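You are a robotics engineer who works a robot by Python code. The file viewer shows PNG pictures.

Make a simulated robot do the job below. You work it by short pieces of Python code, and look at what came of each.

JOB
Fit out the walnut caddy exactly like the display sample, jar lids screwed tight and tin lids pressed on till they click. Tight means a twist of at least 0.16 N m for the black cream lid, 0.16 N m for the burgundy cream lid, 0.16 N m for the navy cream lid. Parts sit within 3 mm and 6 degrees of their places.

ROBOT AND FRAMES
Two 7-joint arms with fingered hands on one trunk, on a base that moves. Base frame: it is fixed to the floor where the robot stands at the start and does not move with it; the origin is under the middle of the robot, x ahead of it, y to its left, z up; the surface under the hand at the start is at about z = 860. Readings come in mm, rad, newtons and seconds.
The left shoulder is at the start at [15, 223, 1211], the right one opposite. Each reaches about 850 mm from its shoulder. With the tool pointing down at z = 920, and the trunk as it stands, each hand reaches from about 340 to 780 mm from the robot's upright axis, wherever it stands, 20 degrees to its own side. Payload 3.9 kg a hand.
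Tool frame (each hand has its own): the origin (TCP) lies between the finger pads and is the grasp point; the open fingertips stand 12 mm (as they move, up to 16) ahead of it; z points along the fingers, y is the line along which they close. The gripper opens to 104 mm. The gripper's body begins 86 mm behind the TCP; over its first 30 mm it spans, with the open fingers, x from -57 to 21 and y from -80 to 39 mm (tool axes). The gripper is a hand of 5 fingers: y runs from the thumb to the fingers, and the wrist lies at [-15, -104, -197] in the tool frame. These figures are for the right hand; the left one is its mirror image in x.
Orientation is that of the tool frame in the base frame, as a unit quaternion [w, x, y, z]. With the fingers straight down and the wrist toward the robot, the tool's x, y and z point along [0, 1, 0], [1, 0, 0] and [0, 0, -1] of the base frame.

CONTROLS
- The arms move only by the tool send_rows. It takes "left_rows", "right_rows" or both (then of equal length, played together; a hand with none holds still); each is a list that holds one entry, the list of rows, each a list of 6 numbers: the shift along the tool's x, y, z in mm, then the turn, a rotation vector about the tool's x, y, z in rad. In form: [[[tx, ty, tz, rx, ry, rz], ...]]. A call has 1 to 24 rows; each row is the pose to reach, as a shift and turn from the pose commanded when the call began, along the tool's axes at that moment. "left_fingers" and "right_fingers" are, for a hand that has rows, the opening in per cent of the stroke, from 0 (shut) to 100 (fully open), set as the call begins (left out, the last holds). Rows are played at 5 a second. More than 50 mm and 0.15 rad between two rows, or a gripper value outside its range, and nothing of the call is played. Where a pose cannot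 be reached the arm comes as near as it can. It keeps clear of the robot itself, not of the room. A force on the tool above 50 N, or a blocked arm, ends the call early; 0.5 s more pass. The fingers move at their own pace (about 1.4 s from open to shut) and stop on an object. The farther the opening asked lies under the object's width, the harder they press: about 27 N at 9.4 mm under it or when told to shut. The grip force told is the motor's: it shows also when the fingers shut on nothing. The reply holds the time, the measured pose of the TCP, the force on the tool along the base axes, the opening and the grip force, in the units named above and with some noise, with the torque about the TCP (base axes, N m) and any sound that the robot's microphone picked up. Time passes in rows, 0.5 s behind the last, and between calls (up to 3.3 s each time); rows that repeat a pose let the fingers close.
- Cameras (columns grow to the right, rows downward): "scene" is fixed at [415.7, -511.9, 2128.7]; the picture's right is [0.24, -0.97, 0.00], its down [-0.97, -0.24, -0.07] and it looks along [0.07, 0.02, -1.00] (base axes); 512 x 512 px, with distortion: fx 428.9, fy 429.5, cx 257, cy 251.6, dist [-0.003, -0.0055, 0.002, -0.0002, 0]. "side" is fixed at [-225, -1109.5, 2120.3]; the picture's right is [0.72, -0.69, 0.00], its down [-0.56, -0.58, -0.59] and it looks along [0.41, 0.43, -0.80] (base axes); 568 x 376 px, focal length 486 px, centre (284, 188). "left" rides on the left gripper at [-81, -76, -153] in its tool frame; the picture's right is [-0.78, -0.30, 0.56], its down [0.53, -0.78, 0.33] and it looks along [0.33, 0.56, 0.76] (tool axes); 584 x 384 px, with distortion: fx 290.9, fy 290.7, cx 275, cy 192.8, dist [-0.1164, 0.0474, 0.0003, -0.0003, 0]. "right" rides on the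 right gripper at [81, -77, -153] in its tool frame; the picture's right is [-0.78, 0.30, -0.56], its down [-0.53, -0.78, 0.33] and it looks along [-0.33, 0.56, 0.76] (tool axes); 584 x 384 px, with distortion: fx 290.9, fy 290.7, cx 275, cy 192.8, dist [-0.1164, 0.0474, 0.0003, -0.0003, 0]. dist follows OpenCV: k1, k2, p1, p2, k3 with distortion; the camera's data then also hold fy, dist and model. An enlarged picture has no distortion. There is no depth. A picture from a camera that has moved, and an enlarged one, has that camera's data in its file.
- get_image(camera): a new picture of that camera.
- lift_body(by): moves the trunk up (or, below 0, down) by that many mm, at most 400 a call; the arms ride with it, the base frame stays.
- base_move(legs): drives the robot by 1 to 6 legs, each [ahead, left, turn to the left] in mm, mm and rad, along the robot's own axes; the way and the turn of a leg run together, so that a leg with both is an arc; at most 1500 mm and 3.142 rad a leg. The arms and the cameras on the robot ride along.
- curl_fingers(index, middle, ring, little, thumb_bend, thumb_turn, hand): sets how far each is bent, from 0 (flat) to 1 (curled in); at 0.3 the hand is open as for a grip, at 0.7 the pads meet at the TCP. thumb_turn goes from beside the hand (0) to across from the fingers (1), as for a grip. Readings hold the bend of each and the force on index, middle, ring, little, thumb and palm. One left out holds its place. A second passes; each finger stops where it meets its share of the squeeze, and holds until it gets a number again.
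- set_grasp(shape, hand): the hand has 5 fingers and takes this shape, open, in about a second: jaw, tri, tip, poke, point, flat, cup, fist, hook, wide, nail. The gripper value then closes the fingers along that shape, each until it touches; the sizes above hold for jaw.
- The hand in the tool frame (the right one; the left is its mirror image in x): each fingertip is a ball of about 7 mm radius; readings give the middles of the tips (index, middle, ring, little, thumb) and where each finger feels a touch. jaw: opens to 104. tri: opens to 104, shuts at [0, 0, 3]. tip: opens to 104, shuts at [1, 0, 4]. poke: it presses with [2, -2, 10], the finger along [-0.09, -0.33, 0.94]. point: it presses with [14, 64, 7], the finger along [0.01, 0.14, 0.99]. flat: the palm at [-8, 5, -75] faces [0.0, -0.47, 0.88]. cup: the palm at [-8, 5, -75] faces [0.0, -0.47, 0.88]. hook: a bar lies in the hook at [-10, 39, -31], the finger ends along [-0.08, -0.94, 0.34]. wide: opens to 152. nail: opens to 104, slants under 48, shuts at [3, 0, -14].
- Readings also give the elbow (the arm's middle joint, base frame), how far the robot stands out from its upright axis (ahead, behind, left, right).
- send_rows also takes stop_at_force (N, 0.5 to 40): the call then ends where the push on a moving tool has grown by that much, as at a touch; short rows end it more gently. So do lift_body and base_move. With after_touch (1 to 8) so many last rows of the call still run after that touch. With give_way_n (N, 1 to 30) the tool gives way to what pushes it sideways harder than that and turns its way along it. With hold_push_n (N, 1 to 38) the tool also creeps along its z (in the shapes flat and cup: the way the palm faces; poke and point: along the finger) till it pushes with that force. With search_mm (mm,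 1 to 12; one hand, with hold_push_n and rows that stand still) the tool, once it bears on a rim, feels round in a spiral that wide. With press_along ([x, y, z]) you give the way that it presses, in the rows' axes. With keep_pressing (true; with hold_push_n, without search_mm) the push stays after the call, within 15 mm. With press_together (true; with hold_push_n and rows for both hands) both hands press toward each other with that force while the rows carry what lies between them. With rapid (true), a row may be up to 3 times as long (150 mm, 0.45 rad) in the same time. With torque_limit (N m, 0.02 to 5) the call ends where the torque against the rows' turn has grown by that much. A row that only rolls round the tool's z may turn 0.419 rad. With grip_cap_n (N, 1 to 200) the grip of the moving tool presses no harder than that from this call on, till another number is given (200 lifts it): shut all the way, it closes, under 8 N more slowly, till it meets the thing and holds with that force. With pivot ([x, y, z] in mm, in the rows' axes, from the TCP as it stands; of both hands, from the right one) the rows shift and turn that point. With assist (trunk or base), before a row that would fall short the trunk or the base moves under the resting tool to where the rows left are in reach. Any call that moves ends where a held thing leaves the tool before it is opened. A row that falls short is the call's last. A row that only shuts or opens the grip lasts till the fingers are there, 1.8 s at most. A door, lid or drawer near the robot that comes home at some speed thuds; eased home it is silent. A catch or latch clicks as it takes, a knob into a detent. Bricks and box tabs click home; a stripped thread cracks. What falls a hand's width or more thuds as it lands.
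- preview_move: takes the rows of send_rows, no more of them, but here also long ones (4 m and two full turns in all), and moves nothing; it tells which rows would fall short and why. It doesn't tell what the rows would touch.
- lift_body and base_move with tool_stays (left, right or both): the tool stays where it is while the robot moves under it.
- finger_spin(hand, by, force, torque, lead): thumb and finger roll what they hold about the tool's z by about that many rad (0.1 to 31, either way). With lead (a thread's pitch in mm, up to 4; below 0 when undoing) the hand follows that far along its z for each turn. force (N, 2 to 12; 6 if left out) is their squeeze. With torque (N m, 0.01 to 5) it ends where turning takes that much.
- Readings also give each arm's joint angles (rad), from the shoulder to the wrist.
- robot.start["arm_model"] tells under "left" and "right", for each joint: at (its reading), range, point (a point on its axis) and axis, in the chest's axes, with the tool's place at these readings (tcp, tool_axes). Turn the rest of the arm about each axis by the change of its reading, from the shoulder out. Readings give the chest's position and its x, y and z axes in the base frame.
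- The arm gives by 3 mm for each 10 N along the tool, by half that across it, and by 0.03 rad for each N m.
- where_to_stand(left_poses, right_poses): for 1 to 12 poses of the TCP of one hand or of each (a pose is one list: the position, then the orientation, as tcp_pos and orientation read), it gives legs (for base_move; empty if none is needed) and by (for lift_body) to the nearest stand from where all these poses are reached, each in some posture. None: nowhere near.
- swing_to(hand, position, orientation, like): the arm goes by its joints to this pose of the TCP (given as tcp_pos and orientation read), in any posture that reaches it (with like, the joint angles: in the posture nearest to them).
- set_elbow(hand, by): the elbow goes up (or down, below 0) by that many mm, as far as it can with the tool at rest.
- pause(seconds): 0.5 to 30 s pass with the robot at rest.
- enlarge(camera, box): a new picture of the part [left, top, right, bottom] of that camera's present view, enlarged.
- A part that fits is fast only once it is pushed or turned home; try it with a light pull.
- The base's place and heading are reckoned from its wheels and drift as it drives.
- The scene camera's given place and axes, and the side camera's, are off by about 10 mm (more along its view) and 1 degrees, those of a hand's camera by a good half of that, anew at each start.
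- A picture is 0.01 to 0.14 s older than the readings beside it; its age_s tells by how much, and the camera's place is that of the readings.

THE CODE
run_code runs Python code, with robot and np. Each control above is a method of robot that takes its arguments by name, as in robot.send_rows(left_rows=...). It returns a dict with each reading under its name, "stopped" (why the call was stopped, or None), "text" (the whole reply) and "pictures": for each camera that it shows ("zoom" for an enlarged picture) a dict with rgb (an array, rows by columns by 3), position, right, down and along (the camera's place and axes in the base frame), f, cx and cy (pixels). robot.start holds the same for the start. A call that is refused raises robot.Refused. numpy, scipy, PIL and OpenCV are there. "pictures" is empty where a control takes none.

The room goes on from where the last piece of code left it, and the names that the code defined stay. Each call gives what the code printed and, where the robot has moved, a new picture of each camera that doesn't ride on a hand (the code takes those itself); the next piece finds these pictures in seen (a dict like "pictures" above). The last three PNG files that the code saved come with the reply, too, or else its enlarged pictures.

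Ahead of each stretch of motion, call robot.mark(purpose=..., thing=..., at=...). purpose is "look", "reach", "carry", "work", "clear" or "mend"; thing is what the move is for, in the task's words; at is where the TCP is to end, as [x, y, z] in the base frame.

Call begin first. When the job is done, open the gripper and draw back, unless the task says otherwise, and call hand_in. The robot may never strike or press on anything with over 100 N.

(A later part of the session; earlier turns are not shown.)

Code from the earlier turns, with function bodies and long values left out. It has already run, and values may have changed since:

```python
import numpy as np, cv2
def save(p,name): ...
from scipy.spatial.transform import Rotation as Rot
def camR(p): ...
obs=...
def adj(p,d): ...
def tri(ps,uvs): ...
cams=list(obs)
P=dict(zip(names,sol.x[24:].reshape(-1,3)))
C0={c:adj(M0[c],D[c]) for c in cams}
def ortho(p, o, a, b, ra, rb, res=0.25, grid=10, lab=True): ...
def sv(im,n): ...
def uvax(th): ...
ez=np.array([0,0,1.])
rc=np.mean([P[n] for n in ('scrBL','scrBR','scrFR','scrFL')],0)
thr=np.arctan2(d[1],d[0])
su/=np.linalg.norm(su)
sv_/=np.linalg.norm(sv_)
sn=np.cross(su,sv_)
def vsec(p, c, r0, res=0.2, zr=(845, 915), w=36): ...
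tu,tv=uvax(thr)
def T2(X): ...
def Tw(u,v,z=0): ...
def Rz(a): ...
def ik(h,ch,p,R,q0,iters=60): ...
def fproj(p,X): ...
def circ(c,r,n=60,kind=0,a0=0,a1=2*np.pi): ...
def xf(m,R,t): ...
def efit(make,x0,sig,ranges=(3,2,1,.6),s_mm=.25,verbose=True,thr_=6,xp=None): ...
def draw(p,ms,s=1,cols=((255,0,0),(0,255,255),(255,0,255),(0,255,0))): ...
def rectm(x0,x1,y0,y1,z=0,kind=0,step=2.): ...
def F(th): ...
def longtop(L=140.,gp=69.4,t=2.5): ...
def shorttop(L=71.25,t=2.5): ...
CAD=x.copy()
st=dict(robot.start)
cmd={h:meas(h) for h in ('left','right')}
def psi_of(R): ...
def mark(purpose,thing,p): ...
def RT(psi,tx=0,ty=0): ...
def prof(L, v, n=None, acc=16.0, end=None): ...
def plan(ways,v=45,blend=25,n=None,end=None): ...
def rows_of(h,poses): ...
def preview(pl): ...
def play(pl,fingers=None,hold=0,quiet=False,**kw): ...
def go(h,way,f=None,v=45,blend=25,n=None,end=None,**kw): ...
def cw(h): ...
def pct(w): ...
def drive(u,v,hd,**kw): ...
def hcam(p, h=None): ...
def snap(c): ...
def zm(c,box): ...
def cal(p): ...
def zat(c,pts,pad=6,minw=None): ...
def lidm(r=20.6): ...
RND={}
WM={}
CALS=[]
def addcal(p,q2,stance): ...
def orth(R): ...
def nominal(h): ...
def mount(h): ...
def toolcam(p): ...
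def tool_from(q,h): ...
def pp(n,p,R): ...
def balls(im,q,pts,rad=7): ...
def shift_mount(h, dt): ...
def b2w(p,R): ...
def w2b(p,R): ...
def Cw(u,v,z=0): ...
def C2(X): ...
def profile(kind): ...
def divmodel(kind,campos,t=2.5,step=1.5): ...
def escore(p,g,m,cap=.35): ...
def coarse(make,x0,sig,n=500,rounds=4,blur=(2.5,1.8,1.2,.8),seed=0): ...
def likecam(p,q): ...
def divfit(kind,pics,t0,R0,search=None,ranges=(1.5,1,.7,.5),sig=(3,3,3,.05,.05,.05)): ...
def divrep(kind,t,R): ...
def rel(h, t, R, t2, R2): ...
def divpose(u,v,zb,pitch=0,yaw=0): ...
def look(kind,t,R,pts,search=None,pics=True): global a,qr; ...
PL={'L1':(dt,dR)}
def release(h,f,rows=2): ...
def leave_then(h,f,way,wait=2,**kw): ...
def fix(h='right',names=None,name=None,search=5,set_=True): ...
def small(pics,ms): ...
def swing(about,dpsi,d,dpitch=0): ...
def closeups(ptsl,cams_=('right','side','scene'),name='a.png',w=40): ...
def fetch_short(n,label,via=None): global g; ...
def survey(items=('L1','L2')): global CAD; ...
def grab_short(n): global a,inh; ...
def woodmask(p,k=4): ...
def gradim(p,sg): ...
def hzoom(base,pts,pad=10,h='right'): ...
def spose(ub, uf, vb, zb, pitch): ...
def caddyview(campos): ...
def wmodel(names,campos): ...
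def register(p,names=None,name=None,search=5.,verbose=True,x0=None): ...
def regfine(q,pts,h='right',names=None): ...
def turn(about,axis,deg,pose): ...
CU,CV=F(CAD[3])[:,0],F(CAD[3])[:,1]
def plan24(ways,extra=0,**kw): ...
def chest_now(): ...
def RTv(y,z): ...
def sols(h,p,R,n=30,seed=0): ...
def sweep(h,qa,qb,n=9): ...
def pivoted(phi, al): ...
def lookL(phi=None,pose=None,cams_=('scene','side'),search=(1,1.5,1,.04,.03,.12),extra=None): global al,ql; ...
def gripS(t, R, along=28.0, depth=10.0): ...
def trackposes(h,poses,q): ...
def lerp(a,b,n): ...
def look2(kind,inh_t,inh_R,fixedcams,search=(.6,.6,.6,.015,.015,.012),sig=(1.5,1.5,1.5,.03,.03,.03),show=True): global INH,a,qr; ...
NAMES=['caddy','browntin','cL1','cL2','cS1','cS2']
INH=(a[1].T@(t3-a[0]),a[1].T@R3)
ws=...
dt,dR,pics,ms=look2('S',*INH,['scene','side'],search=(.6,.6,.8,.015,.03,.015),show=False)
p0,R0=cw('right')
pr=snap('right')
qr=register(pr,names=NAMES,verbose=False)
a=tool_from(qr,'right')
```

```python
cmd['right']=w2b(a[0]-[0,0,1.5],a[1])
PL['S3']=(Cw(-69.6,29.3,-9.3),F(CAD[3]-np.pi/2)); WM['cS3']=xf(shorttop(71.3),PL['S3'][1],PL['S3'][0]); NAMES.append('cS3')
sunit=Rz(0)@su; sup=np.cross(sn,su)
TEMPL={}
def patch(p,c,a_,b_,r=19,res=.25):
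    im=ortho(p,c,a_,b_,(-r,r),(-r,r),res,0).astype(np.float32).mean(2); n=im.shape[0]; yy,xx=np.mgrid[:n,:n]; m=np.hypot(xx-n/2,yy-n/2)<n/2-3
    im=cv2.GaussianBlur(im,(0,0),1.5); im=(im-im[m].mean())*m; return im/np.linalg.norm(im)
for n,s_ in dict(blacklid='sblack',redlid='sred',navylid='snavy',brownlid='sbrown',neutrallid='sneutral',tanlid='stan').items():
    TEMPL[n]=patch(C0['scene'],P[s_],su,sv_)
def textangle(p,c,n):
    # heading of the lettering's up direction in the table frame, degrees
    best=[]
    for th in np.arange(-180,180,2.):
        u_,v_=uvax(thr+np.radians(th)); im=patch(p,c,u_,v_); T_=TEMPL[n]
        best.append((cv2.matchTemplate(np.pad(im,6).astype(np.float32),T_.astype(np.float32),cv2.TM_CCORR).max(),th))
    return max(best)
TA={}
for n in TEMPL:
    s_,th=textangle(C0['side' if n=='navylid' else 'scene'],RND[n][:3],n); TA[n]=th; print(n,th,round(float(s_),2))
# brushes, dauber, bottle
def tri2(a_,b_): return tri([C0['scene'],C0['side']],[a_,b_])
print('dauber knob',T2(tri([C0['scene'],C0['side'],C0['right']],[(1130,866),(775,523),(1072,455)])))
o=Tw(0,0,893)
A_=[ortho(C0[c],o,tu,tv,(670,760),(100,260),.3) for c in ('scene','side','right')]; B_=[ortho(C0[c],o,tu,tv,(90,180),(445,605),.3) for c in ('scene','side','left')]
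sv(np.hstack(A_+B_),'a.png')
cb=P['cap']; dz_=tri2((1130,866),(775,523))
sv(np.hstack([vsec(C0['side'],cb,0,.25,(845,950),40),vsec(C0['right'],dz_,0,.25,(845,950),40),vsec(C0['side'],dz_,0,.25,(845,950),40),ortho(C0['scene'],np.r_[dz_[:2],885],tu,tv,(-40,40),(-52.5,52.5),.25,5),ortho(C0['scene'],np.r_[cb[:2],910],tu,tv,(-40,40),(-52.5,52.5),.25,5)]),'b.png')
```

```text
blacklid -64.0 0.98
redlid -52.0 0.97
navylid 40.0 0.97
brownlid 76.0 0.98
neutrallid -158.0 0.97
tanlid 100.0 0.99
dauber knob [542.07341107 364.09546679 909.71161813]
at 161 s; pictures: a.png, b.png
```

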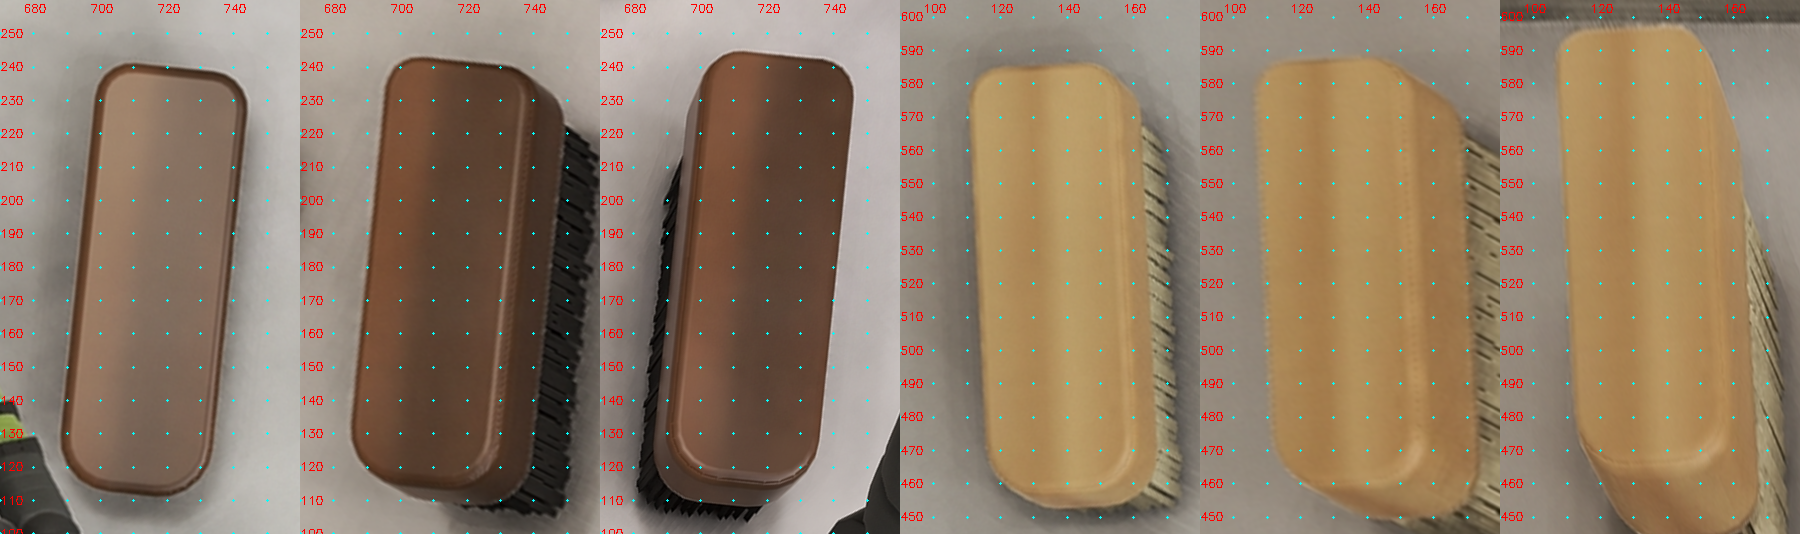

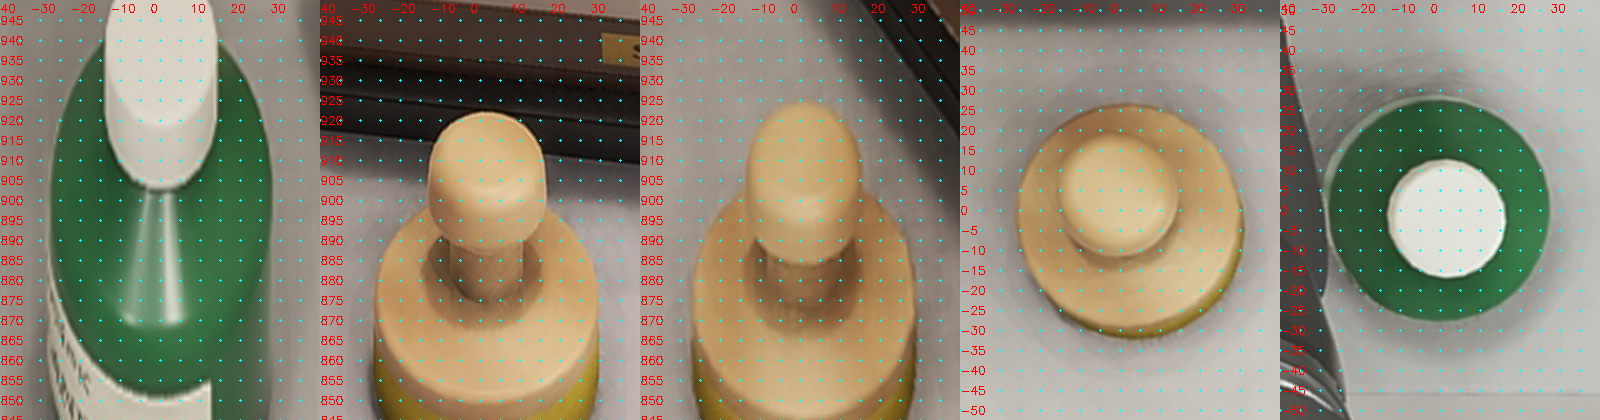

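```python
WROT=320.
def dense(h,way,blend):
    ps=[cmd[h][0]]; Rs=[cmd[h][1]]
    for p,R in way: a_,b_=w2b(p,R); ps.append(a_); Rs.append(b_)
    Pn=[ps[0]]; Qn=[Rot.from_matrix(Rs[0]).as_quat()]
    for i in range(1,len(ps)):
        dv=Rot.from_matrix(Rs[i-1].T@Rs[i]).as_rotvec(); L=max(np.linalg.norm(ps[i]-ps[i-1]),np.linalg.norm(dv)*WROT); n=max(2,int(L/.5))
        s=np.linspace(0,1,n+1)[1:]; Pn+=list(ps[i-1]+s[:,None]*(ps[i]-ps[i-1])); Qn+=list((Rot.from_matrix(Rs[i-1])*Rot.from_rotvec(s[:,None]*dv)).as_quat())
    Pn=np.array(Pn); Qn=np.array(Qn)
    for i in range(1,len(Qn)):
        if Qn[i]@Qn[i-1]<0: Qn[i]*=-1
    Y=np.c_[Pn,Qn]
    if blend and len(way)>1:
        k=min(int(blend/.5),len(Y)-1); Yp=np.vstack([2*Y[0]-Y[k:0:-1],Y,2*Y[-1]-Y[-2:-k-2:-1]]); ker=np.ones(2*k+1)/(2*k+1)
        Y=np.array([np.convolve(Yp[:,j],ker,'valid') for j in range(7)]).T
    ds=np.maximum(np.linalg.norm(np.diff(Y[:,:3],axis=0),axis=1),(Rot.from_quat(Y[:-1,3:]).inv()*Rot.from_quat(Y[1:,3:])).magnitude()*WROT)
    return Y,np.r_[0,np.cumsum(ds+1e-9)]
def fitplan(ways,wait=0,v=45,**kw):
    # one call of at most 24 rows; turns a little faster where it must
    global WROT
    for WROT,vv in ((320.,v),(330.,49.),(270.,49.),(230.,49.),(200.,49.),(200.,55.),(200.,62.)):
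        pl=plan(ways,v=vv,**kw)
        if len(next(iter(pl.values())))+wait<=24: break
    rapid=WROT<320; WROT=320.
    return {h:[cmd[h]]*wait+ps for h,ps in pl.items()},({'rapid':True} if rapid else {})
ZT=856.8   # table top in my camera frame
ch=chest_now(); lid=RND['tanlid'][:3].copy(); PSI=87.
p0,R0=cw('right'); hov=np.r_[lid[:2],ZT+52]
way=[(p0+[0,0,48],R0),(Tw(800,215,985),RT(-35)),(Tw(600,170,990),RT(50)),(hov+[0,0,22]+12*tv,RT(PSI)),(hov,RT(PSI))]
pl,kw=fitplan({'right':way},wait=2,blend=16); print(kw)
q=np.array(st['right_joint angles'])
for p,R in pl['right'][::3]+[pl['right'][-1]]:
    q,err,mar,el=ik('right',ch,*b2w(p,R),q,15); print(T2(b2w(p,R)[0]).round(0),q.round(2),'%.1f'%err,T2(el).round(0))
r=preview(pl)
```

```text
{'rapid': True}
[927. 173. 885.] [ 1.42  1.31 -1.78  1.88  0.91 -1.67  2.35] 0.0 [1006.  -70. 1184.]
[927. 173. 922.] [ 1.49  1.35 -1.74  1.92  0.95 -1.75  2.3 ] 0.0 [1010.  -78. 1192.]
[858. 196. 961.] [ 1.57  1.31 -1.71  2.07  0.88 -1.68  1.97] 0.0 [1005.  -68. 1200.]
[785. 212. 985.] [ 1.62  1.27 -1.69  2.14  0.89 -1.49  1.6 ] 0.0 [ 999.  -56. 1206.]
[715. 196. 987.] [ 1.62  1.26 -1.68  2.22  0.92 -1.24  1.24] 0.0 [ 997.  -53. 1207.]
[644. 180. 989.] [ 1.63  1.19 -1.68  2.2   1.1  -1.    0.79] 0.0 [ 983.  -33. 1208.]
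[571. 141. 972.] [ 1.6   1.05 -1.71  2.17  1.32 -0.83  0.31] 0.0 [ 954.    3. 1205.]
[506.  74. 930.] [ 1.52  0.85 -1.76  2.17  1.38 -0.75  0.02] 0.0 [ 906.   44. 1184.]
[503.  60. 909.] [ 1.46  0.84 -1.78  2.18  1.29 -0.72  0.05] 0.0 [ 903.   45. 1171.]
preview 24 rows: every row is in reach
right fingertips at the last pose, as now bent (base frame): [[415.0, -327.0, 909.0], [433.0, -334.0, 909.0], [443.0, -350.0, 978.0], [454.0, -355.0, 984.0], [419.0, -345.0, 910.0]]
at 161 s; pictures: scene, side
```

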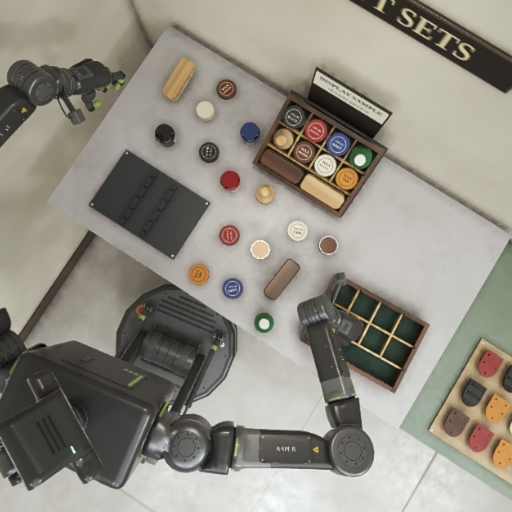

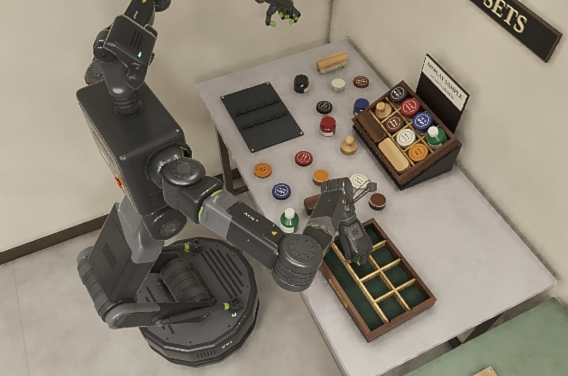

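```python
mark('reach','tan tin lid',np.r_[lid[:2],ZT+14])
r=play(pl,{'right':pct(74)},**kw); print(st['right_fingertips'],st['right_joint angles'])
a=fix(name='a.png')
x,SV,zs,zd=survey(('L1','L2','S1','S2','S3')); save(zs,'b.png')
```

```text
t=168.1 stopped: None ["right joints allow a turn about the tool's z of: [2.443, -3.316]"]
  right T [499.5  60.4 908.7] psi 86.68 tilt [0. 0.] F [0.3, -0.9, 0.2] Tq [0.0, -0.01, -0.01] w 76.1 grip 0.0 [0.0, 0.0, 0.0, 0.0, 0.0, 0.1]
[[9.5, 44.8, 3.7], [-7.8, 43.9, 4.2], [-25.3, -6.8, -55.9], [-36.3, -7.8, -61.8], [-0.8, -45.0, 3.2]] [1.484, 0.824, -1.799, 2.187, 1.276, -0.721, 0.084]
  fit [(135, 573, 0.35)] sd [0.376  0.3258 0.502  0.0009 0.0011 0.0011]
  cam shift T [ 1.02 -1.35  3.36] rot deg T [ 0.03 -0.06 -0.04]
actual T [499.99  58.83 910.89] psi 86.76 tilt(u,v) [0.13 0.06]
cmd    T [503.    60.48 908.8 ] psi 87.00 tilt(u,v) [0. 0.]
  fit [(518, 770, 0.1), (623, 770, 0.08)] sd [0.0302 0.0261 0.0627 0.0002]
caddy moved [-0.17 -0.04  0.02] -0.013
L1 [-0.96 30.11 -9.32] yaw -0.02 pitch -0.05
L2 [ -0.06 -40.1   -8.82] yaw -0.04 pitch -0.03
S1 [69.13 28.75 -9.67] yaw -89.84 pitch -0.06
S2 [-0.34 29.28 -9.7 ] yaw -89.91 pitch -0.10
S3 [-69.91  29.22  -9.73] yaw -89.92 pitch 0.05
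at 168 s; pictures: scene, side, a.png, b.png
```

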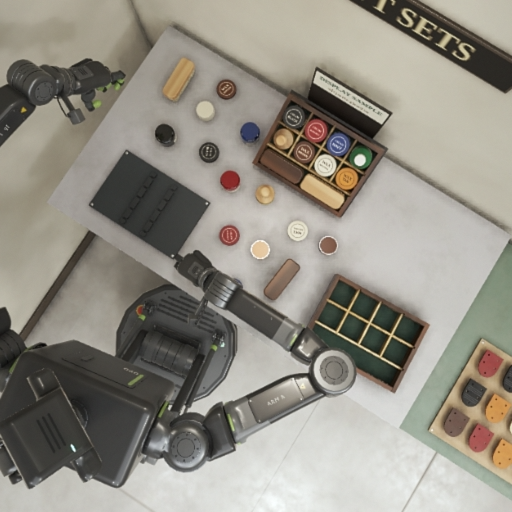

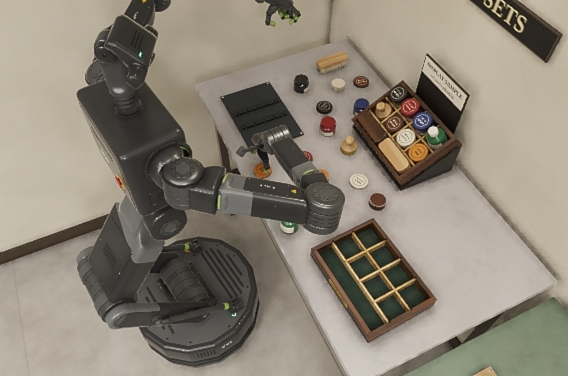

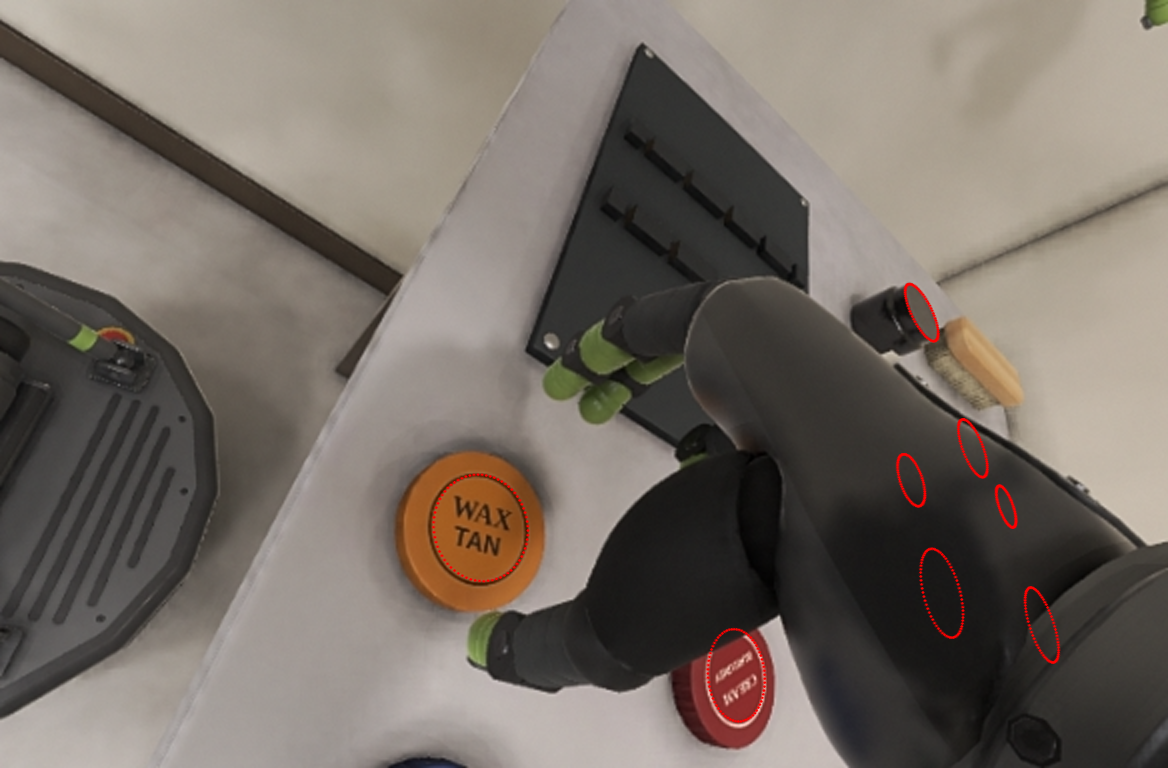

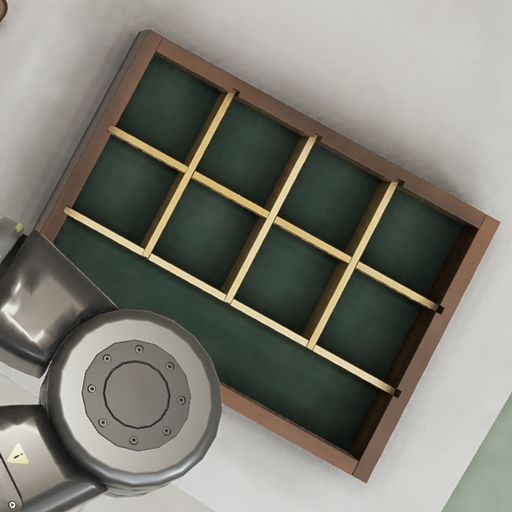

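```python
src=open('lib1.py').read()
old=src[src.index("    if (k==1).any():"):src.index("    pk=np.zeros_like")]
new='''    if ((k==1)|(k==4)).any():
        sg=max(1.6,float(np.median(ppm[(k==1)|(k==4)]))*.9); rid=gaussian_filter1d(prof.mean(2),sg,axis=1,order=2)*sg*sg*2
        mag=np.where((k==1)[:,None],np.maximum(-rid,0),mag); mag=np.where((k==4)[:,None],np.maximum(rid,0),mag)
'''
src=src.replace(old,new); open('lib1.py','w').write(src); exec(src)
def escore(p,g,m,cap=.35):
    m=m[(m[:,6]!=1)&(m[:,6]!=4)]
    uv=fproj(p,m[:,:3]); t=fproj(p,m[:,:3]+m[:,3:6]*.5)-uv; t/=np.linalg.norm(t,axis=1)[:,None]+1e-9; H,W=p['rgb'].shape[:2]
    ok=(uv[:,0]>0)&(uv[:,0]<W-1)&(uv[:,1]>0)&(uv[:,1]<H-1); x=uv[:,0].clip(0,W-1).round().astype(int); y=uv[:,1].clip(0,H-1).round().astype(int)
    gn=g[0][y,x]*t[:,1:2]-g[1][y,x]*t[:,0:1]; gt=g[0][y,x]*t[:,0:1]+g[1][y,x]*t[:,1:2]
    a=np.linalg.norm(gn,axis=1)-1.5*np.linalg.norm(gt,axis=1); gl=gn.sum(1); a=np.where(((m[:,6]==2)&(gl<0))|((m[:,6]==3)&(gl>0)),0,a)
    return (np.clip(a,0,cap)*ok).sum()
DIM={'tinlid':dict(r=29.9,h=8.5,ring=20.35),'jarlid':dict(r=30.0,h=12.3,ring=20.3),'tin':dict(r=26.8,h=22.3),'jar':dict(r=25.9,h=10.)}
def kindof(n): return ('tinlid' if n[:-3] in('tan','brown','neutral') else 'jarlid') if n.endswith('lid') else n[-3:]
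def roundm(n,camloc,bottom=True):
    # outline of a round part, origin at the middle of its top, seen from camloc (in its own frame)
    d=DIM[kindof(n)]; a0=np.arctan2(camloc[1],camloc[0]); out=[]
    if 'ring' in d:
        out.append(circ([0,0,0],d['ring'],90,4 if n in('tanlid','neutrallid') else 1)); out.append(circ([0,0,-.2],d['r'],45,0,a0+1.7,a0+2*np.pi-1.7))
    else: out.append(circ([0,0,0],d['r'],90,0))
    if bottom and np.hypot(camloc[0],camloc[1])>.3*camloc[2] and kindof(n)!='jar': out.append(circ([0,0,-d['h']],d['r'],36,0,a0-1.25,a0+1.25))
    return np.vstack(out)
ZTOP={'tinlid':865.4,'jarlid':869.4,'tin':879.1,'jar':904.2}
OBJ={}
for n,x in RND.items():
    cs=[c for c in cams if n in obs[c]]; z=ZTOP[kindof(n)]
    y=efit(lambda y:[(C0[c],xf(roundm(n,C0[c]['position']-x[:3]),np.eye(3),y)) for c in cs],[x[0],x[1],z],[1,1,.6],ranges=(1.2,.8,.6),verbose=False)
    OBJ[n]=np.r_[y[:2],z]; print(n,T2(y).round(1)); WM.pop(n,None)
y=efit(lambda y:[(C0[c],xf(rectm(-y[4],y[4],-y[5],y[5],kind=3,step=4)[:0].reshape(0,7) if False else rectm(-152,152,-101,101,kind=3,step=4)*[y[4]/152,y[5]/101,1,1,1,1,1],F(y[3]),y[:3])) for c in ('scene','left','side')],[rc[0],rc[1],863,thr,152,101],[1,1,1,.005,3,3],ranges=(3,2,1,.6)); print(T2(y[:3]),y[3:])
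WM['plate']=xf(rectm(-y[4],y[4],-y[5],y[5],kind=3,step=4),F(y[3]),y[:3])
for n in ('L1','L2'): y=SV[n]; WM['c'+n]=xf(longtop(140.2,69.45),F(y[3]),y[:3])
for n in ('S1','S2','S3'): y=SV[n]; WM['c'+n]=xf(shorttop(71.3),F(y[3]),y[:3])
def wmodel(names,campos):
    out=[]
    for n in names:
        if n=='caddy': out.append(caddyview(campos))
        elif n in WM: out.append(WM[n])
        elif n in OBJ: out.append(xf(roundm(n,campos-OBJ[n]),np.eye(3),OBJ[n]))
    return np.vstack(out)
HM={}
pm=np.zeros((384,584),np.uint8); cv2.fillPoly(pm,[np.array([(360,138),(388,138),(460,192),(584,270),(584,384),(410,384),(388,305),(310,322),(290,300),(305,255),(345,228),(378,222),(345,190),(343,160)])],1); HM['right']=pm.astype(bool)
HM['left']=np.zeros_like(HM['right']); HM['left'][:,:551]=HM['right'][:,:551][:,::-1]; HM['left'][270:,:30]=True
def register(p,names=None,name=None,search=5.,verbose=True,x0=None):
    q=cal(p); q['mask']=HM[p['cam']]; m=wmodel(names or list(WM)+list(OBJ),q['position']); uv=fproj(q,m[:,:3]); H,W=q['rgb'].shape[:2]
    ok=(uv[:,0]>-10)&(uv[:,0]<W+10)&(uv[:,1]>-10)&(uv[:,1]<H+10)&((m[:,:3]-q['position'])@q['along']>40)
    m=m[ok&~q['mask'][uv[:,1].clip(0,H-1).astype(int),uv[:,0].clip(0,W-1).astype(int)]]
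    c0=np.zeros(3) if x0 is None else x0-q['position']
    d=coarse(lambda y:[(dict(q,position=q['position']+y),m)],c0,[search,search,2.]); x=np.r_[camR(q)@d,0,0,0]
    x[:3]=efit(lambda y:[(adj(q,np.r_[y,0,0,0]),m)],x[:3],(5,5,5),(1.5,1.),verbose=False)
    x=efit(lambda x:[(adj(q,x),m)],x,(8,8,8,.003,.003,.003),(1.,.8,.6),xp=np.r_[x[:3],0,0,0],verbose=verbose); q2=adj(q,x); dR=camR(q2).T@camR(q); q2.pop('mask')
    if verbose: print('  cam shift T',(np.array([tu,tv,ez])@(q2['position']-q['position'])).round(2),'rot deg T',np.degrees(np.array([tu,tv,ez])@Rot.from_matrix(dR).as_rotvec()).round(2))
    if name: sv(draw(q2,[m],2),name)
    return q2
CALS.pop(); a=fix(name='a.png')
```

```text
brownlid [267.3 579.9 865.5]
blacklid [330.4 384.8 869.6]
redlid [517.8 205.9 870. ]
tanlid [503.   60.5 865.5]
neutrallid [680.7 325.2 865.9]
navylid [610.5  80.  869.4]
tantin [618.1 217.8 880. ]
browntin [779.  334.2 880. ]
neutraltin [252.6 486.3 879.7]
blackjar [196.9 355.8 904.7]
navyjar [406.8 495.3 904.4]
redjar [435.  342.2 904.3]
  fit [(158, 254, 0.06), (216, 254, 0.19), (134, 254, 0.15)] sd [0.0683 0.0663 0.1343 0.0004 0.0601 0.0497]
[265.53431621 158.07731826 863.69421731] [ -0.33383922 151.7919448  101.14047508]
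  fit [(348, 620, 0.22)] sd [0.1548 0.2148 0.2226 0.0005 0.0005 0.0004]
  cam shift T [-1.02 -0.12  1.76] rot deg T [ 0.17 -0.13 -0.05]
actual T [498.16  60.42 909.39] psi 86.76 tilt(u,v) [0.21 0.19]
cmd    T [499.99  58.83 910.89] psi 86.76 tilt(u,v) [0.13 0.06]
at 168 s; pictures: a.png
```

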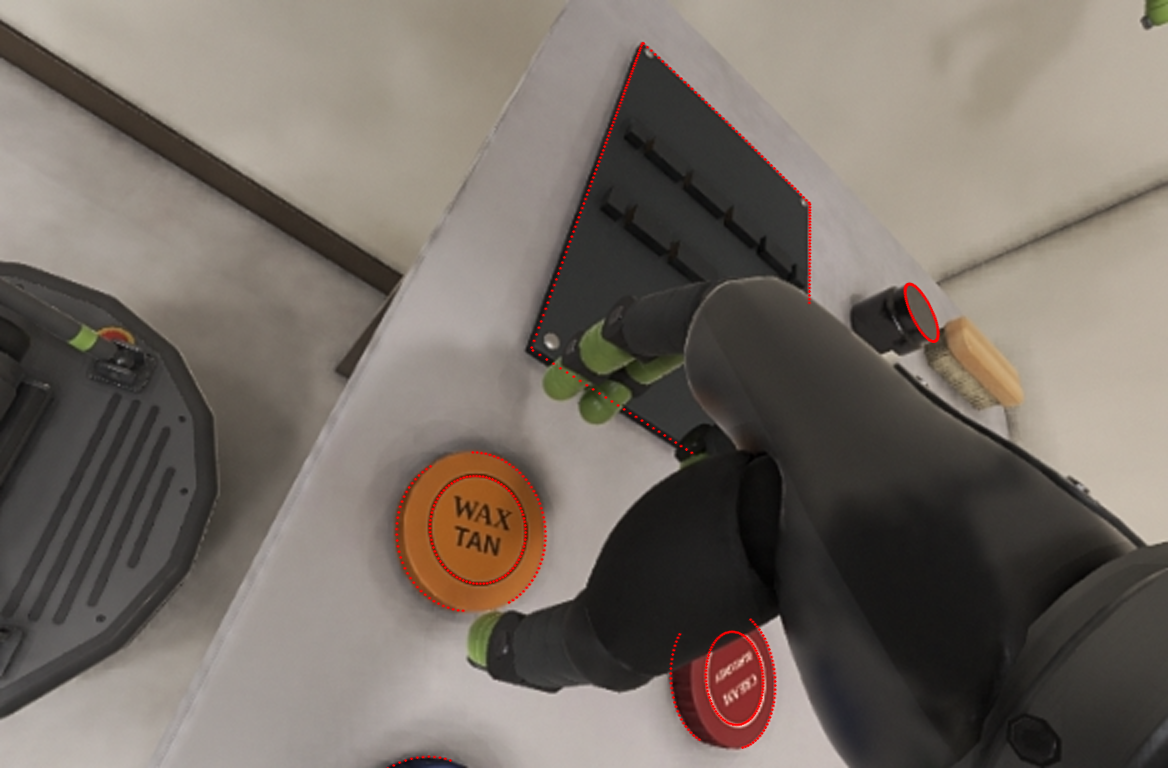

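```python
ZTOP.update(tin=879.8,tinlid=865.6,jarlid=869.6,jar=904.4)
for n in OBJ: OBJ[n][2]=ZTOP[kindof(n)]
lid=OBJ['tanlid']; Rg=RT(PSI)
def down_to_table(h,c,R,f=None,off=(0,-.3),z0=882,z1=864.5,thr_n=2):
    xy=(c-R@[off[0],off[1],0])[:2]; p0=cw(h)[0]
    pl=plan({h:[(np.r_[xy,min(z0,p0[2]-4)],R)]},v=12)[h]+[w2b(np.r_[xy,z],R) for z in np.arange(min(z0,p0[2]-4)-4,z1-.1,-2.5)]
    return play({h:pl},{h:f} if f else None,stop_at_force=thr_n)
st['right_touch']=None
r=down_to_table('right',lid,Rg,f=pct(69)); print(st['right_fingertips'],st.get('right_touch'))
a=fix(); print('lid in tool',a[1].T@(lid-a[0]))
sv(zm('right',[170,150,400,330])['rgb'],'a.png')
```

```text
t=171.2 stopped: stopped in row 9 (right hand): the force on the tool changed by as much as was asked; the commanded pose now lies on the row's line, as far along as the tool got ["right joints allow a turn about the tool's z of: [2.443, -3.316]", "stopped in row 9 (right hand): the force on the tool changed by as much as was asked; the commanded pose now lies on the row's line, as far along as the tool got"]
  right T [502.3  59.5 867.9] psi 87.37 tilt [0.13 0.09] F [-1.0, -0.3, 0.9] Tq [0.07, -0.03, 0.02] w 69.5 grip 0.2 [0.1, 1.6, 0.0, 0.0, 0.0, 0.1]
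[[8.8, 41.5, 4.2], [-9.3, 41.1, 4.6], [-25.3, -6.8, -55.9], [-36.3, -7.8, -61.8], [-0.1, -43.0, 2.9]] [None, [-11.1, 40.8, 11.7], None, None, None]
  fit [(342, 568, 0.19)] sd [0.1234 0.1839 0.2845 0.0005 0.0004 0.0004]
  cam shift T [-2.1   2.05 -0.68] rot deg T [ 0.23 -0.04 -0.11]
actual T [500.51  62.53 866.12] psi 87.20 tilt(u,v) [-0.08  0.27]
cmd    T [502.35  59.48 867.9 ] psi 87.37 tilt(u,v) [-0.13  0.1 ]
lid in tool [ 1.89120008 -2.6202824   0.50495466]
at 171 s; pictures: scene, side, a.png
```

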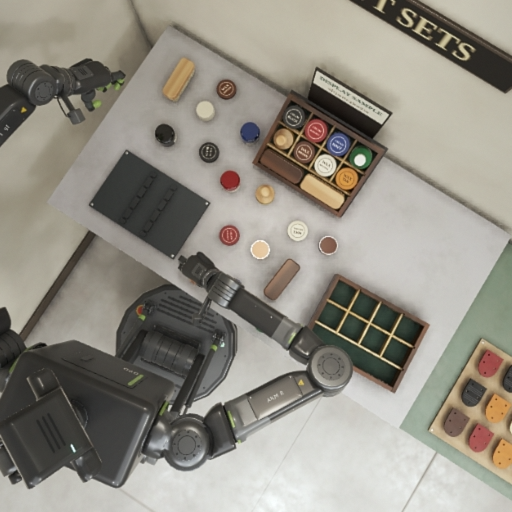

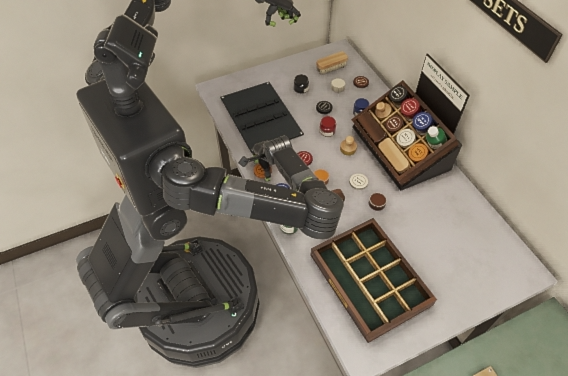

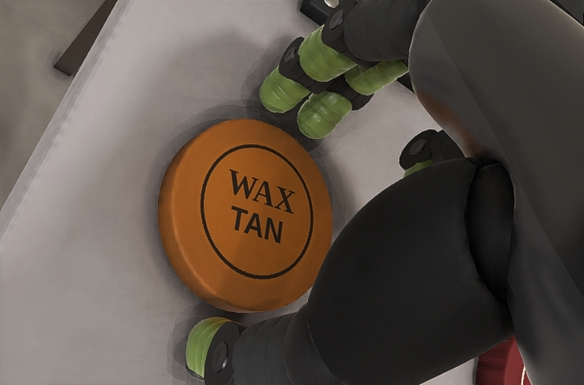

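```python
import inspect
import dis
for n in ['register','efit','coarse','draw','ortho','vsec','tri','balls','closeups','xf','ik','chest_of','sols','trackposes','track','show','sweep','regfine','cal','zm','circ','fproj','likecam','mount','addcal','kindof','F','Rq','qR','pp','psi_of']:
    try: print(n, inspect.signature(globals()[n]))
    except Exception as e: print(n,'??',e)
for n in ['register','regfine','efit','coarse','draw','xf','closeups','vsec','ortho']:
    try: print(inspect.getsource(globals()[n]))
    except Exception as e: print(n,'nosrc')
print(DIM); print(ZTOP); print({k:(np.round(v,1) if not isinstance(v,dict) else v) for k,v in OBJ.items()}); print(list(WM.keys())); print(NAMES)
print(st.keys())
p=snap('right'); save(p,'a.png')
```

```text
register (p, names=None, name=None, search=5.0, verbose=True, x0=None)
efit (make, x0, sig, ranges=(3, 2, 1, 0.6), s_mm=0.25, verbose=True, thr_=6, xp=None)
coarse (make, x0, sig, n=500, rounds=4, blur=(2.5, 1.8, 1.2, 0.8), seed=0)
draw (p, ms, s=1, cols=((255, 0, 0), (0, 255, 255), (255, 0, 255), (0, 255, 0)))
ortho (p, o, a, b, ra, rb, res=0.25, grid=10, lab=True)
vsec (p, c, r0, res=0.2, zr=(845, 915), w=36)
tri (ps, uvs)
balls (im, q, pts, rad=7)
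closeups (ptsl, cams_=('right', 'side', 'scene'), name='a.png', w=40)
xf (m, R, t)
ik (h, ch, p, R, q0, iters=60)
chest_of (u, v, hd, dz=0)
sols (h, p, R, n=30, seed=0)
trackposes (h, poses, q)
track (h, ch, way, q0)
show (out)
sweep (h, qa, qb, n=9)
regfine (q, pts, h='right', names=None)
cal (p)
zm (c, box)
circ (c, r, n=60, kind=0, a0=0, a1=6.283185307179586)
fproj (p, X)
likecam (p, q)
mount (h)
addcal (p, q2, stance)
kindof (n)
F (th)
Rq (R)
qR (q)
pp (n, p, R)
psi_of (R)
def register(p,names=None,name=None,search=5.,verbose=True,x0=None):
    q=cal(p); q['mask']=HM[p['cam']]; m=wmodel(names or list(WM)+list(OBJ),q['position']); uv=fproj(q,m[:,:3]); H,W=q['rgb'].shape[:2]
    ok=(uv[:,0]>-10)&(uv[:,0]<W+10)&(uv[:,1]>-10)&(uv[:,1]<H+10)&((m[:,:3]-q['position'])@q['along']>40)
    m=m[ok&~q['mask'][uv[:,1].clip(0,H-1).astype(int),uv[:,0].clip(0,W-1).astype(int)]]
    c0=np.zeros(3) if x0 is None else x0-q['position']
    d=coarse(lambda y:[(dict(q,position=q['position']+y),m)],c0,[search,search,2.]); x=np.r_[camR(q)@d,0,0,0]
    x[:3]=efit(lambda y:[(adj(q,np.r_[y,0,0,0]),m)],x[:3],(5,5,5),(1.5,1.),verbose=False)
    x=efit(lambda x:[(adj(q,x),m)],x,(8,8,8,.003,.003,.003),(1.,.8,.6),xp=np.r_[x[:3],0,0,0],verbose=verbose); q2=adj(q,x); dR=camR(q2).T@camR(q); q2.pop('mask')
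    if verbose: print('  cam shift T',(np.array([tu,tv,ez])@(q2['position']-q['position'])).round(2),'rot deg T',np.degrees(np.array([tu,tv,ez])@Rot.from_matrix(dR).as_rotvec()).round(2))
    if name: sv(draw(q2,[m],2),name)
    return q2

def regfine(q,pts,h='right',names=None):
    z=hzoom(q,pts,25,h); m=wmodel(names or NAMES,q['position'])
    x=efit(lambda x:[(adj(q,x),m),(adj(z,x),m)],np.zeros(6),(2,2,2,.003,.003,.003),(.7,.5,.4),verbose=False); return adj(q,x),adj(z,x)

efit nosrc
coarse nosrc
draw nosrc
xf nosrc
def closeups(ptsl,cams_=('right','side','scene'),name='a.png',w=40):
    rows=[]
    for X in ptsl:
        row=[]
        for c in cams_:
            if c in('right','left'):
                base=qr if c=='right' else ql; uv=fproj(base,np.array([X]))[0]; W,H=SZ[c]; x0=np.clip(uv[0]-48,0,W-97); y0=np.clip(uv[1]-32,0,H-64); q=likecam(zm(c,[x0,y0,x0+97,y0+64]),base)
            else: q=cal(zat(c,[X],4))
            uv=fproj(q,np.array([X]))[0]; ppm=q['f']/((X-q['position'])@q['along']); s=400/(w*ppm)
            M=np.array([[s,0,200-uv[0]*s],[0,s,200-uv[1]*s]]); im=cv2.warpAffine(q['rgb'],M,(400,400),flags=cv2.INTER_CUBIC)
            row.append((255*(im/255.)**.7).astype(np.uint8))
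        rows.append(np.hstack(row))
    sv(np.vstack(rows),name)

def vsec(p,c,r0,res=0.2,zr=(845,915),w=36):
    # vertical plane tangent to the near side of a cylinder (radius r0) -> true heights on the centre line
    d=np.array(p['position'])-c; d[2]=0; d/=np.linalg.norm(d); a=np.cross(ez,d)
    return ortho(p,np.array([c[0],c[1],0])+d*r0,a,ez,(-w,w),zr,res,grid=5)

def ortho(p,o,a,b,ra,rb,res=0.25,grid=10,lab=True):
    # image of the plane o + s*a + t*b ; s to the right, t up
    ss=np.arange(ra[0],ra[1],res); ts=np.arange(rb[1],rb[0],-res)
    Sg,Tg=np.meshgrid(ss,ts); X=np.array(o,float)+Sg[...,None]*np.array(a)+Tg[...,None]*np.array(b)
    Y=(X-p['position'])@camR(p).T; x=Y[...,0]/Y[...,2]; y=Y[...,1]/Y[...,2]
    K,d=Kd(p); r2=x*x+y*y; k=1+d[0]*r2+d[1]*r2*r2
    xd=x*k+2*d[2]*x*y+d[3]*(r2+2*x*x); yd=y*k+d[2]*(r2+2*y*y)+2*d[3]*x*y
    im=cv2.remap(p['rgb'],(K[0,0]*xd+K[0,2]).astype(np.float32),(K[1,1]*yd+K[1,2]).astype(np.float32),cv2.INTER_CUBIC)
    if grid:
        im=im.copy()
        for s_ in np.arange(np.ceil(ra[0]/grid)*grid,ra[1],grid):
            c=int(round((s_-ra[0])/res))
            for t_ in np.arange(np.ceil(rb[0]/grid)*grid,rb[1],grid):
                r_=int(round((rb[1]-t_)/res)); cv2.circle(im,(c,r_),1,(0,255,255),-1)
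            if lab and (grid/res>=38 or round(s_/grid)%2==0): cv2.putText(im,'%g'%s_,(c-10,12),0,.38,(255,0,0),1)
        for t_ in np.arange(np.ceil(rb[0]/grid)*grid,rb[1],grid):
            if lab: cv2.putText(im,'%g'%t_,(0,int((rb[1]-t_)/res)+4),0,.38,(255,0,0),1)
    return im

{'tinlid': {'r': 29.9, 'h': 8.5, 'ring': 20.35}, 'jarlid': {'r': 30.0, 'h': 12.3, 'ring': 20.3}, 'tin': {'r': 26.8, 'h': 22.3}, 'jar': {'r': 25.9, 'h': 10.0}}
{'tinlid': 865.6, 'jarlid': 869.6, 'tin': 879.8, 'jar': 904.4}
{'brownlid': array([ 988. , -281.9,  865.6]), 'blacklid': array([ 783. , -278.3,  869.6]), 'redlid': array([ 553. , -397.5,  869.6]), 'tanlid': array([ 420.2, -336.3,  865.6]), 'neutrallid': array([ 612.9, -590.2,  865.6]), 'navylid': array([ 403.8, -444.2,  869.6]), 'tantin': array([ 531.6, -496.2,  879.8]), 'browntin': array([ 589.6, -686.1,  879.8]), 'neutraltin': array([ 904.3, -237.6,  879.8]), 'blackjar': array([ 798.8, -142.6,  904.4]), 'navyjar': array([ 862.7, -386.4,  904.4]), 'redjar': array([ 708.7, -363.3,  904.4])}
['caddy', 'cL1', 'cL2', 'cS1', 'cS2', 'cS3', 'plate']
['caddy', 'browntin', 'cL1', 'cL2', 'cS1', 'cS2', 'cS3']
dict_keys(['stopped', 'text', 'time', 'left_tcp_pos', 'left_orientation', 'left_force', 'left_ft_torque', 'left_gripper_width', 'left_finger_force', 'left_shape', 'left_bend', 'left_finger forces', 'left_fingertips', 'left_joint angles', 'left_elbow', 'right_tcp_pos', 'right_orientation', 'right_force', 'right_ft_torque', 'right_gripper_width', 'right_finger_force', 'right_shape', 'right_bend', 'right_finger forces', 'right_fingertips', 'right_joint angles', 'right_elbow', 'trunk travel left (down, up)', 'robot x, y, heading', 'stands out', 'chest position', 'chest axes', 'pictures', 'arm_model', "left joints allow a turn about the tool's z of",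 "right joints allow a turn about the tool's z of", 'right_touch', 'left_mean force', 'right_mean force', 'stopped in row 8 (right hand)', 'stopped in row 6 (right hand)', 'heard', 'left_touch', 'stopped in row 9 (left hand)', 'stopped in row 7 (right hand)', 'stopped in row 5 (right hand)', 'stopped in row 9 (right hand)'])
at 171 s; pictures: a.png
```

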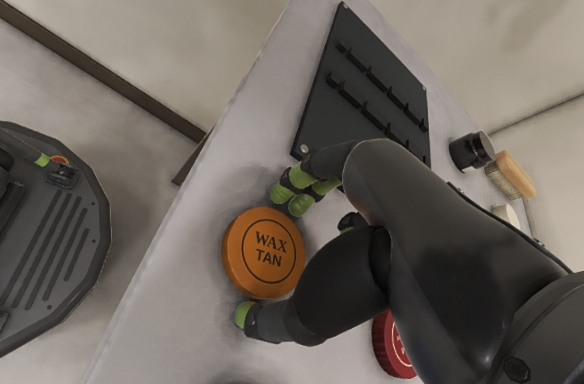

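```python
print(np.round(st['right_fingertips'],1))
p0,R0=cw('right'); pp('cmd',p0,R0)
mark('reach','tan tin lid',p0+R0@[1.5,-1.5,0])
st['right_touch']=None
tgt=w2b(p0+R0@[1.5,-1.5,0],R0)
r=play({'right':[tgt]*5},{'right':0},grip_cap_n=18)
print(r['text'])
p=snap('right'); save(p,'a.png')
```

```text
[[  8.8  41.5   4.2]
 [ -9.3  41.1   4.6]
 [-25.3  -6.8 -55.9]
 [-36.3  -7.8 -61.8]
 [ -0.1 -43.    2.9]]
cmd T [500.51  62.53 866.12] psi 87.20 tilt(u,v) [-0.08  0.27]
t=172.6 stopped: None ["right joints allow a turn about the tool's z of: [2.443, -3.316]"]
  right T [504.6  57.7 866.9] psi 87.26 tilt [-0.02 -0.11] F [0.2, 0.8, 2.1] Tq [-0.05, 0.02, 0.02] w 51.5 grip 18.0 [8.2, 8.2, 0.0, 0.0, 16.2, 0.0]
time: 172.6
left_tcp_pos: [796.1, -41.1, 1082.0]
left_orientation: [0.0, 0.883, 0.47, -0.001]
left_force: [-0.1, -0.4, 0.3]
left_mean force: [0.03, 0.0, -0.08]
left_ft_torque: [-0.02, -0.04, 0.0]
left_gripper_width: 44.2
left_finger_force: 0.1
left_shape: nail
left_bend: [0.61, 0.93, 0.95, 0.97, 0.4, 1.0]
left_finger forces: [0.0, 0.1, 0.1, 0.0, 0.1, 0.0]
left_fingertips: [[-0.8, 29.5, -13.6], [8.8, -4.5, -47.0], [24.8, -7.7, -56.0], [37.5, -8.2, -62.4], [-0.5, -32.0, -14.0]]
left_joint angles: [1.955, 0.663, -2.073, 1.019, -1.051, 0.864, 2.922]
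left_elbow: [431.5, 137.5, 1292.2]
right_tcp_pos: [418.5, -339.5, 871.9]
right_orientation: [0.0, 0.188, 0.982, -0.001]
right_force: [0.2, 0.8, 2.1]
right_mean force: [0.31, 0.41, 2.14]
right_ft_torque: [-0.05, 0.02, 0.02]
right_gripper_width: 51.5
right_finger_force: 18.0
right_shape: tri
right_bend: [0.5, 0.5, 0.98, 0.98, 0.5, 1.0]
right_finger forces: [8.2, 8.2, 0.0, 0.0, 16.2, 0.0]
right_fingertips: [[8.8, 33.0, 4.2], [-8.6, 32.9, 4.8], [-25.1, -6.6, -58.4], [-36.7, -7.9, -65.3], [-0.3, -33.3, 3.2]]
right_touch: [[6.8, 29.3, 3.2], [-7.7, 29.2, 3.2], -, -, [0.9, -29.6, 4.2]]
right_joint angles: [1.389, 0.819, -1.833, 2.14, 1.19, -0.665, 0.054]
right_elbow: [279.8, -711.4, 1153.6]
right joints allow a turn about the tool's z of: [2.443, -3.316]
trunk travel left (down, up): [-322.0, 69.0]
robot x, y, heading: [103.1, -225.6, -0.158]
stands out: [720.0, 353.0, 486.0, 519.0]
chest position: [79.9, -223.4, 1207.4]
chest axes: [[0.9877, -0.155, -0.0203], [0.1551, 0.9879, -0.0003], [0.0201, -0.0028, 0.9998]]
at 173 s; pictures: scene, side, a.png
```

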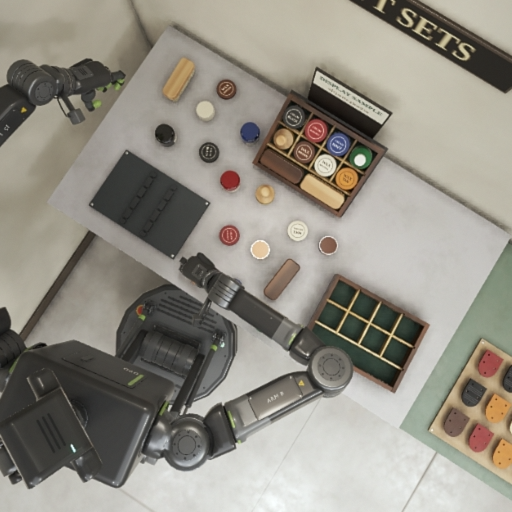

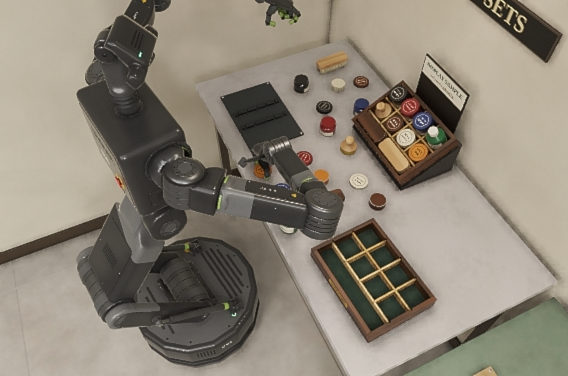

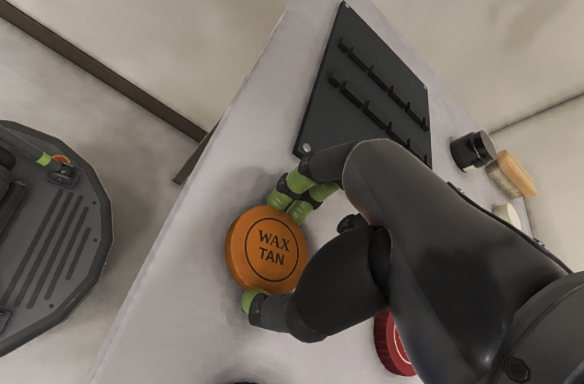

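```python
OBJ.pop('tanlid',None)
p0,R0=cw('right')
tin=OBJ['tantin'].copy()
mark('carry','tan tin lid',np.r_[tin[:2],884])
pl=[w2b(p0+ez*z,R0) for z in (2,6,13,24)]
r=play({'right':pl})
print(st['right_touch'])
p=snap('right'); 
def inhand(n,h='right',x0=(0,0,1.5),name='a.png',tilt=.03):
    p=snap(h); q=toolcam(p); z=hzoom(q,[np.array(x0)+d for d in ([35,0,0],[-35,0,0],[0,35,0],[0,-35,0],[0,0,14])],8,h)
    Rf=np.diag([1.,-1,-1]); m=roundm(n,Rf.T@(q['position']-np.array(x0)))
    mk=lambda x:[(w,xf(m,Rot.from_rotvec([x[3],x[4],0]).as_matrix()@Rf,x[:3])) for w in (q,z)]
    x=efit(mk,np.r_[x0,0,0],(3,3,1.,tilt,tilt),ranges=(3,2,1,.6))
    if name: sv(draw(z,[mk(x)[1][1]],1),name)
    print(n,'in tool',x[:3].round(2),'tilt deg',np.degrees(x[3:]).round(2)); return x
x=inhand('tanlid')
```

```text
t=174.5 stopped: None ["right joints allow a turn about the tool's z of: [2.443, -3.316]"]
  right T [508.   58.8 891.1] psi 87.26 tilt [-0.02 -0.11] F [-0.3, 0.2, 0.1] Tq [0.03, 0.02, 0.01] w 50.1 grip 17.9 [7.9, 8.5, 0.0, 0.1, 16.1, 0.1]
[[6.7, 28.6, 3.5], [-8.4, 28.0, 4.3], None, None, [0.6, -30.0, 4.0]]
  fit [(124, 171, 0.16), (137, 171, 0.19)] sd [0.206  0.1973 0.4158 0.0073 0.0071]
tanlid in tool [ 0.01 -1.08  0.34] tilt deg [-0.39  0.62]
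at 175 s; pictures: scene, side, a.png
```

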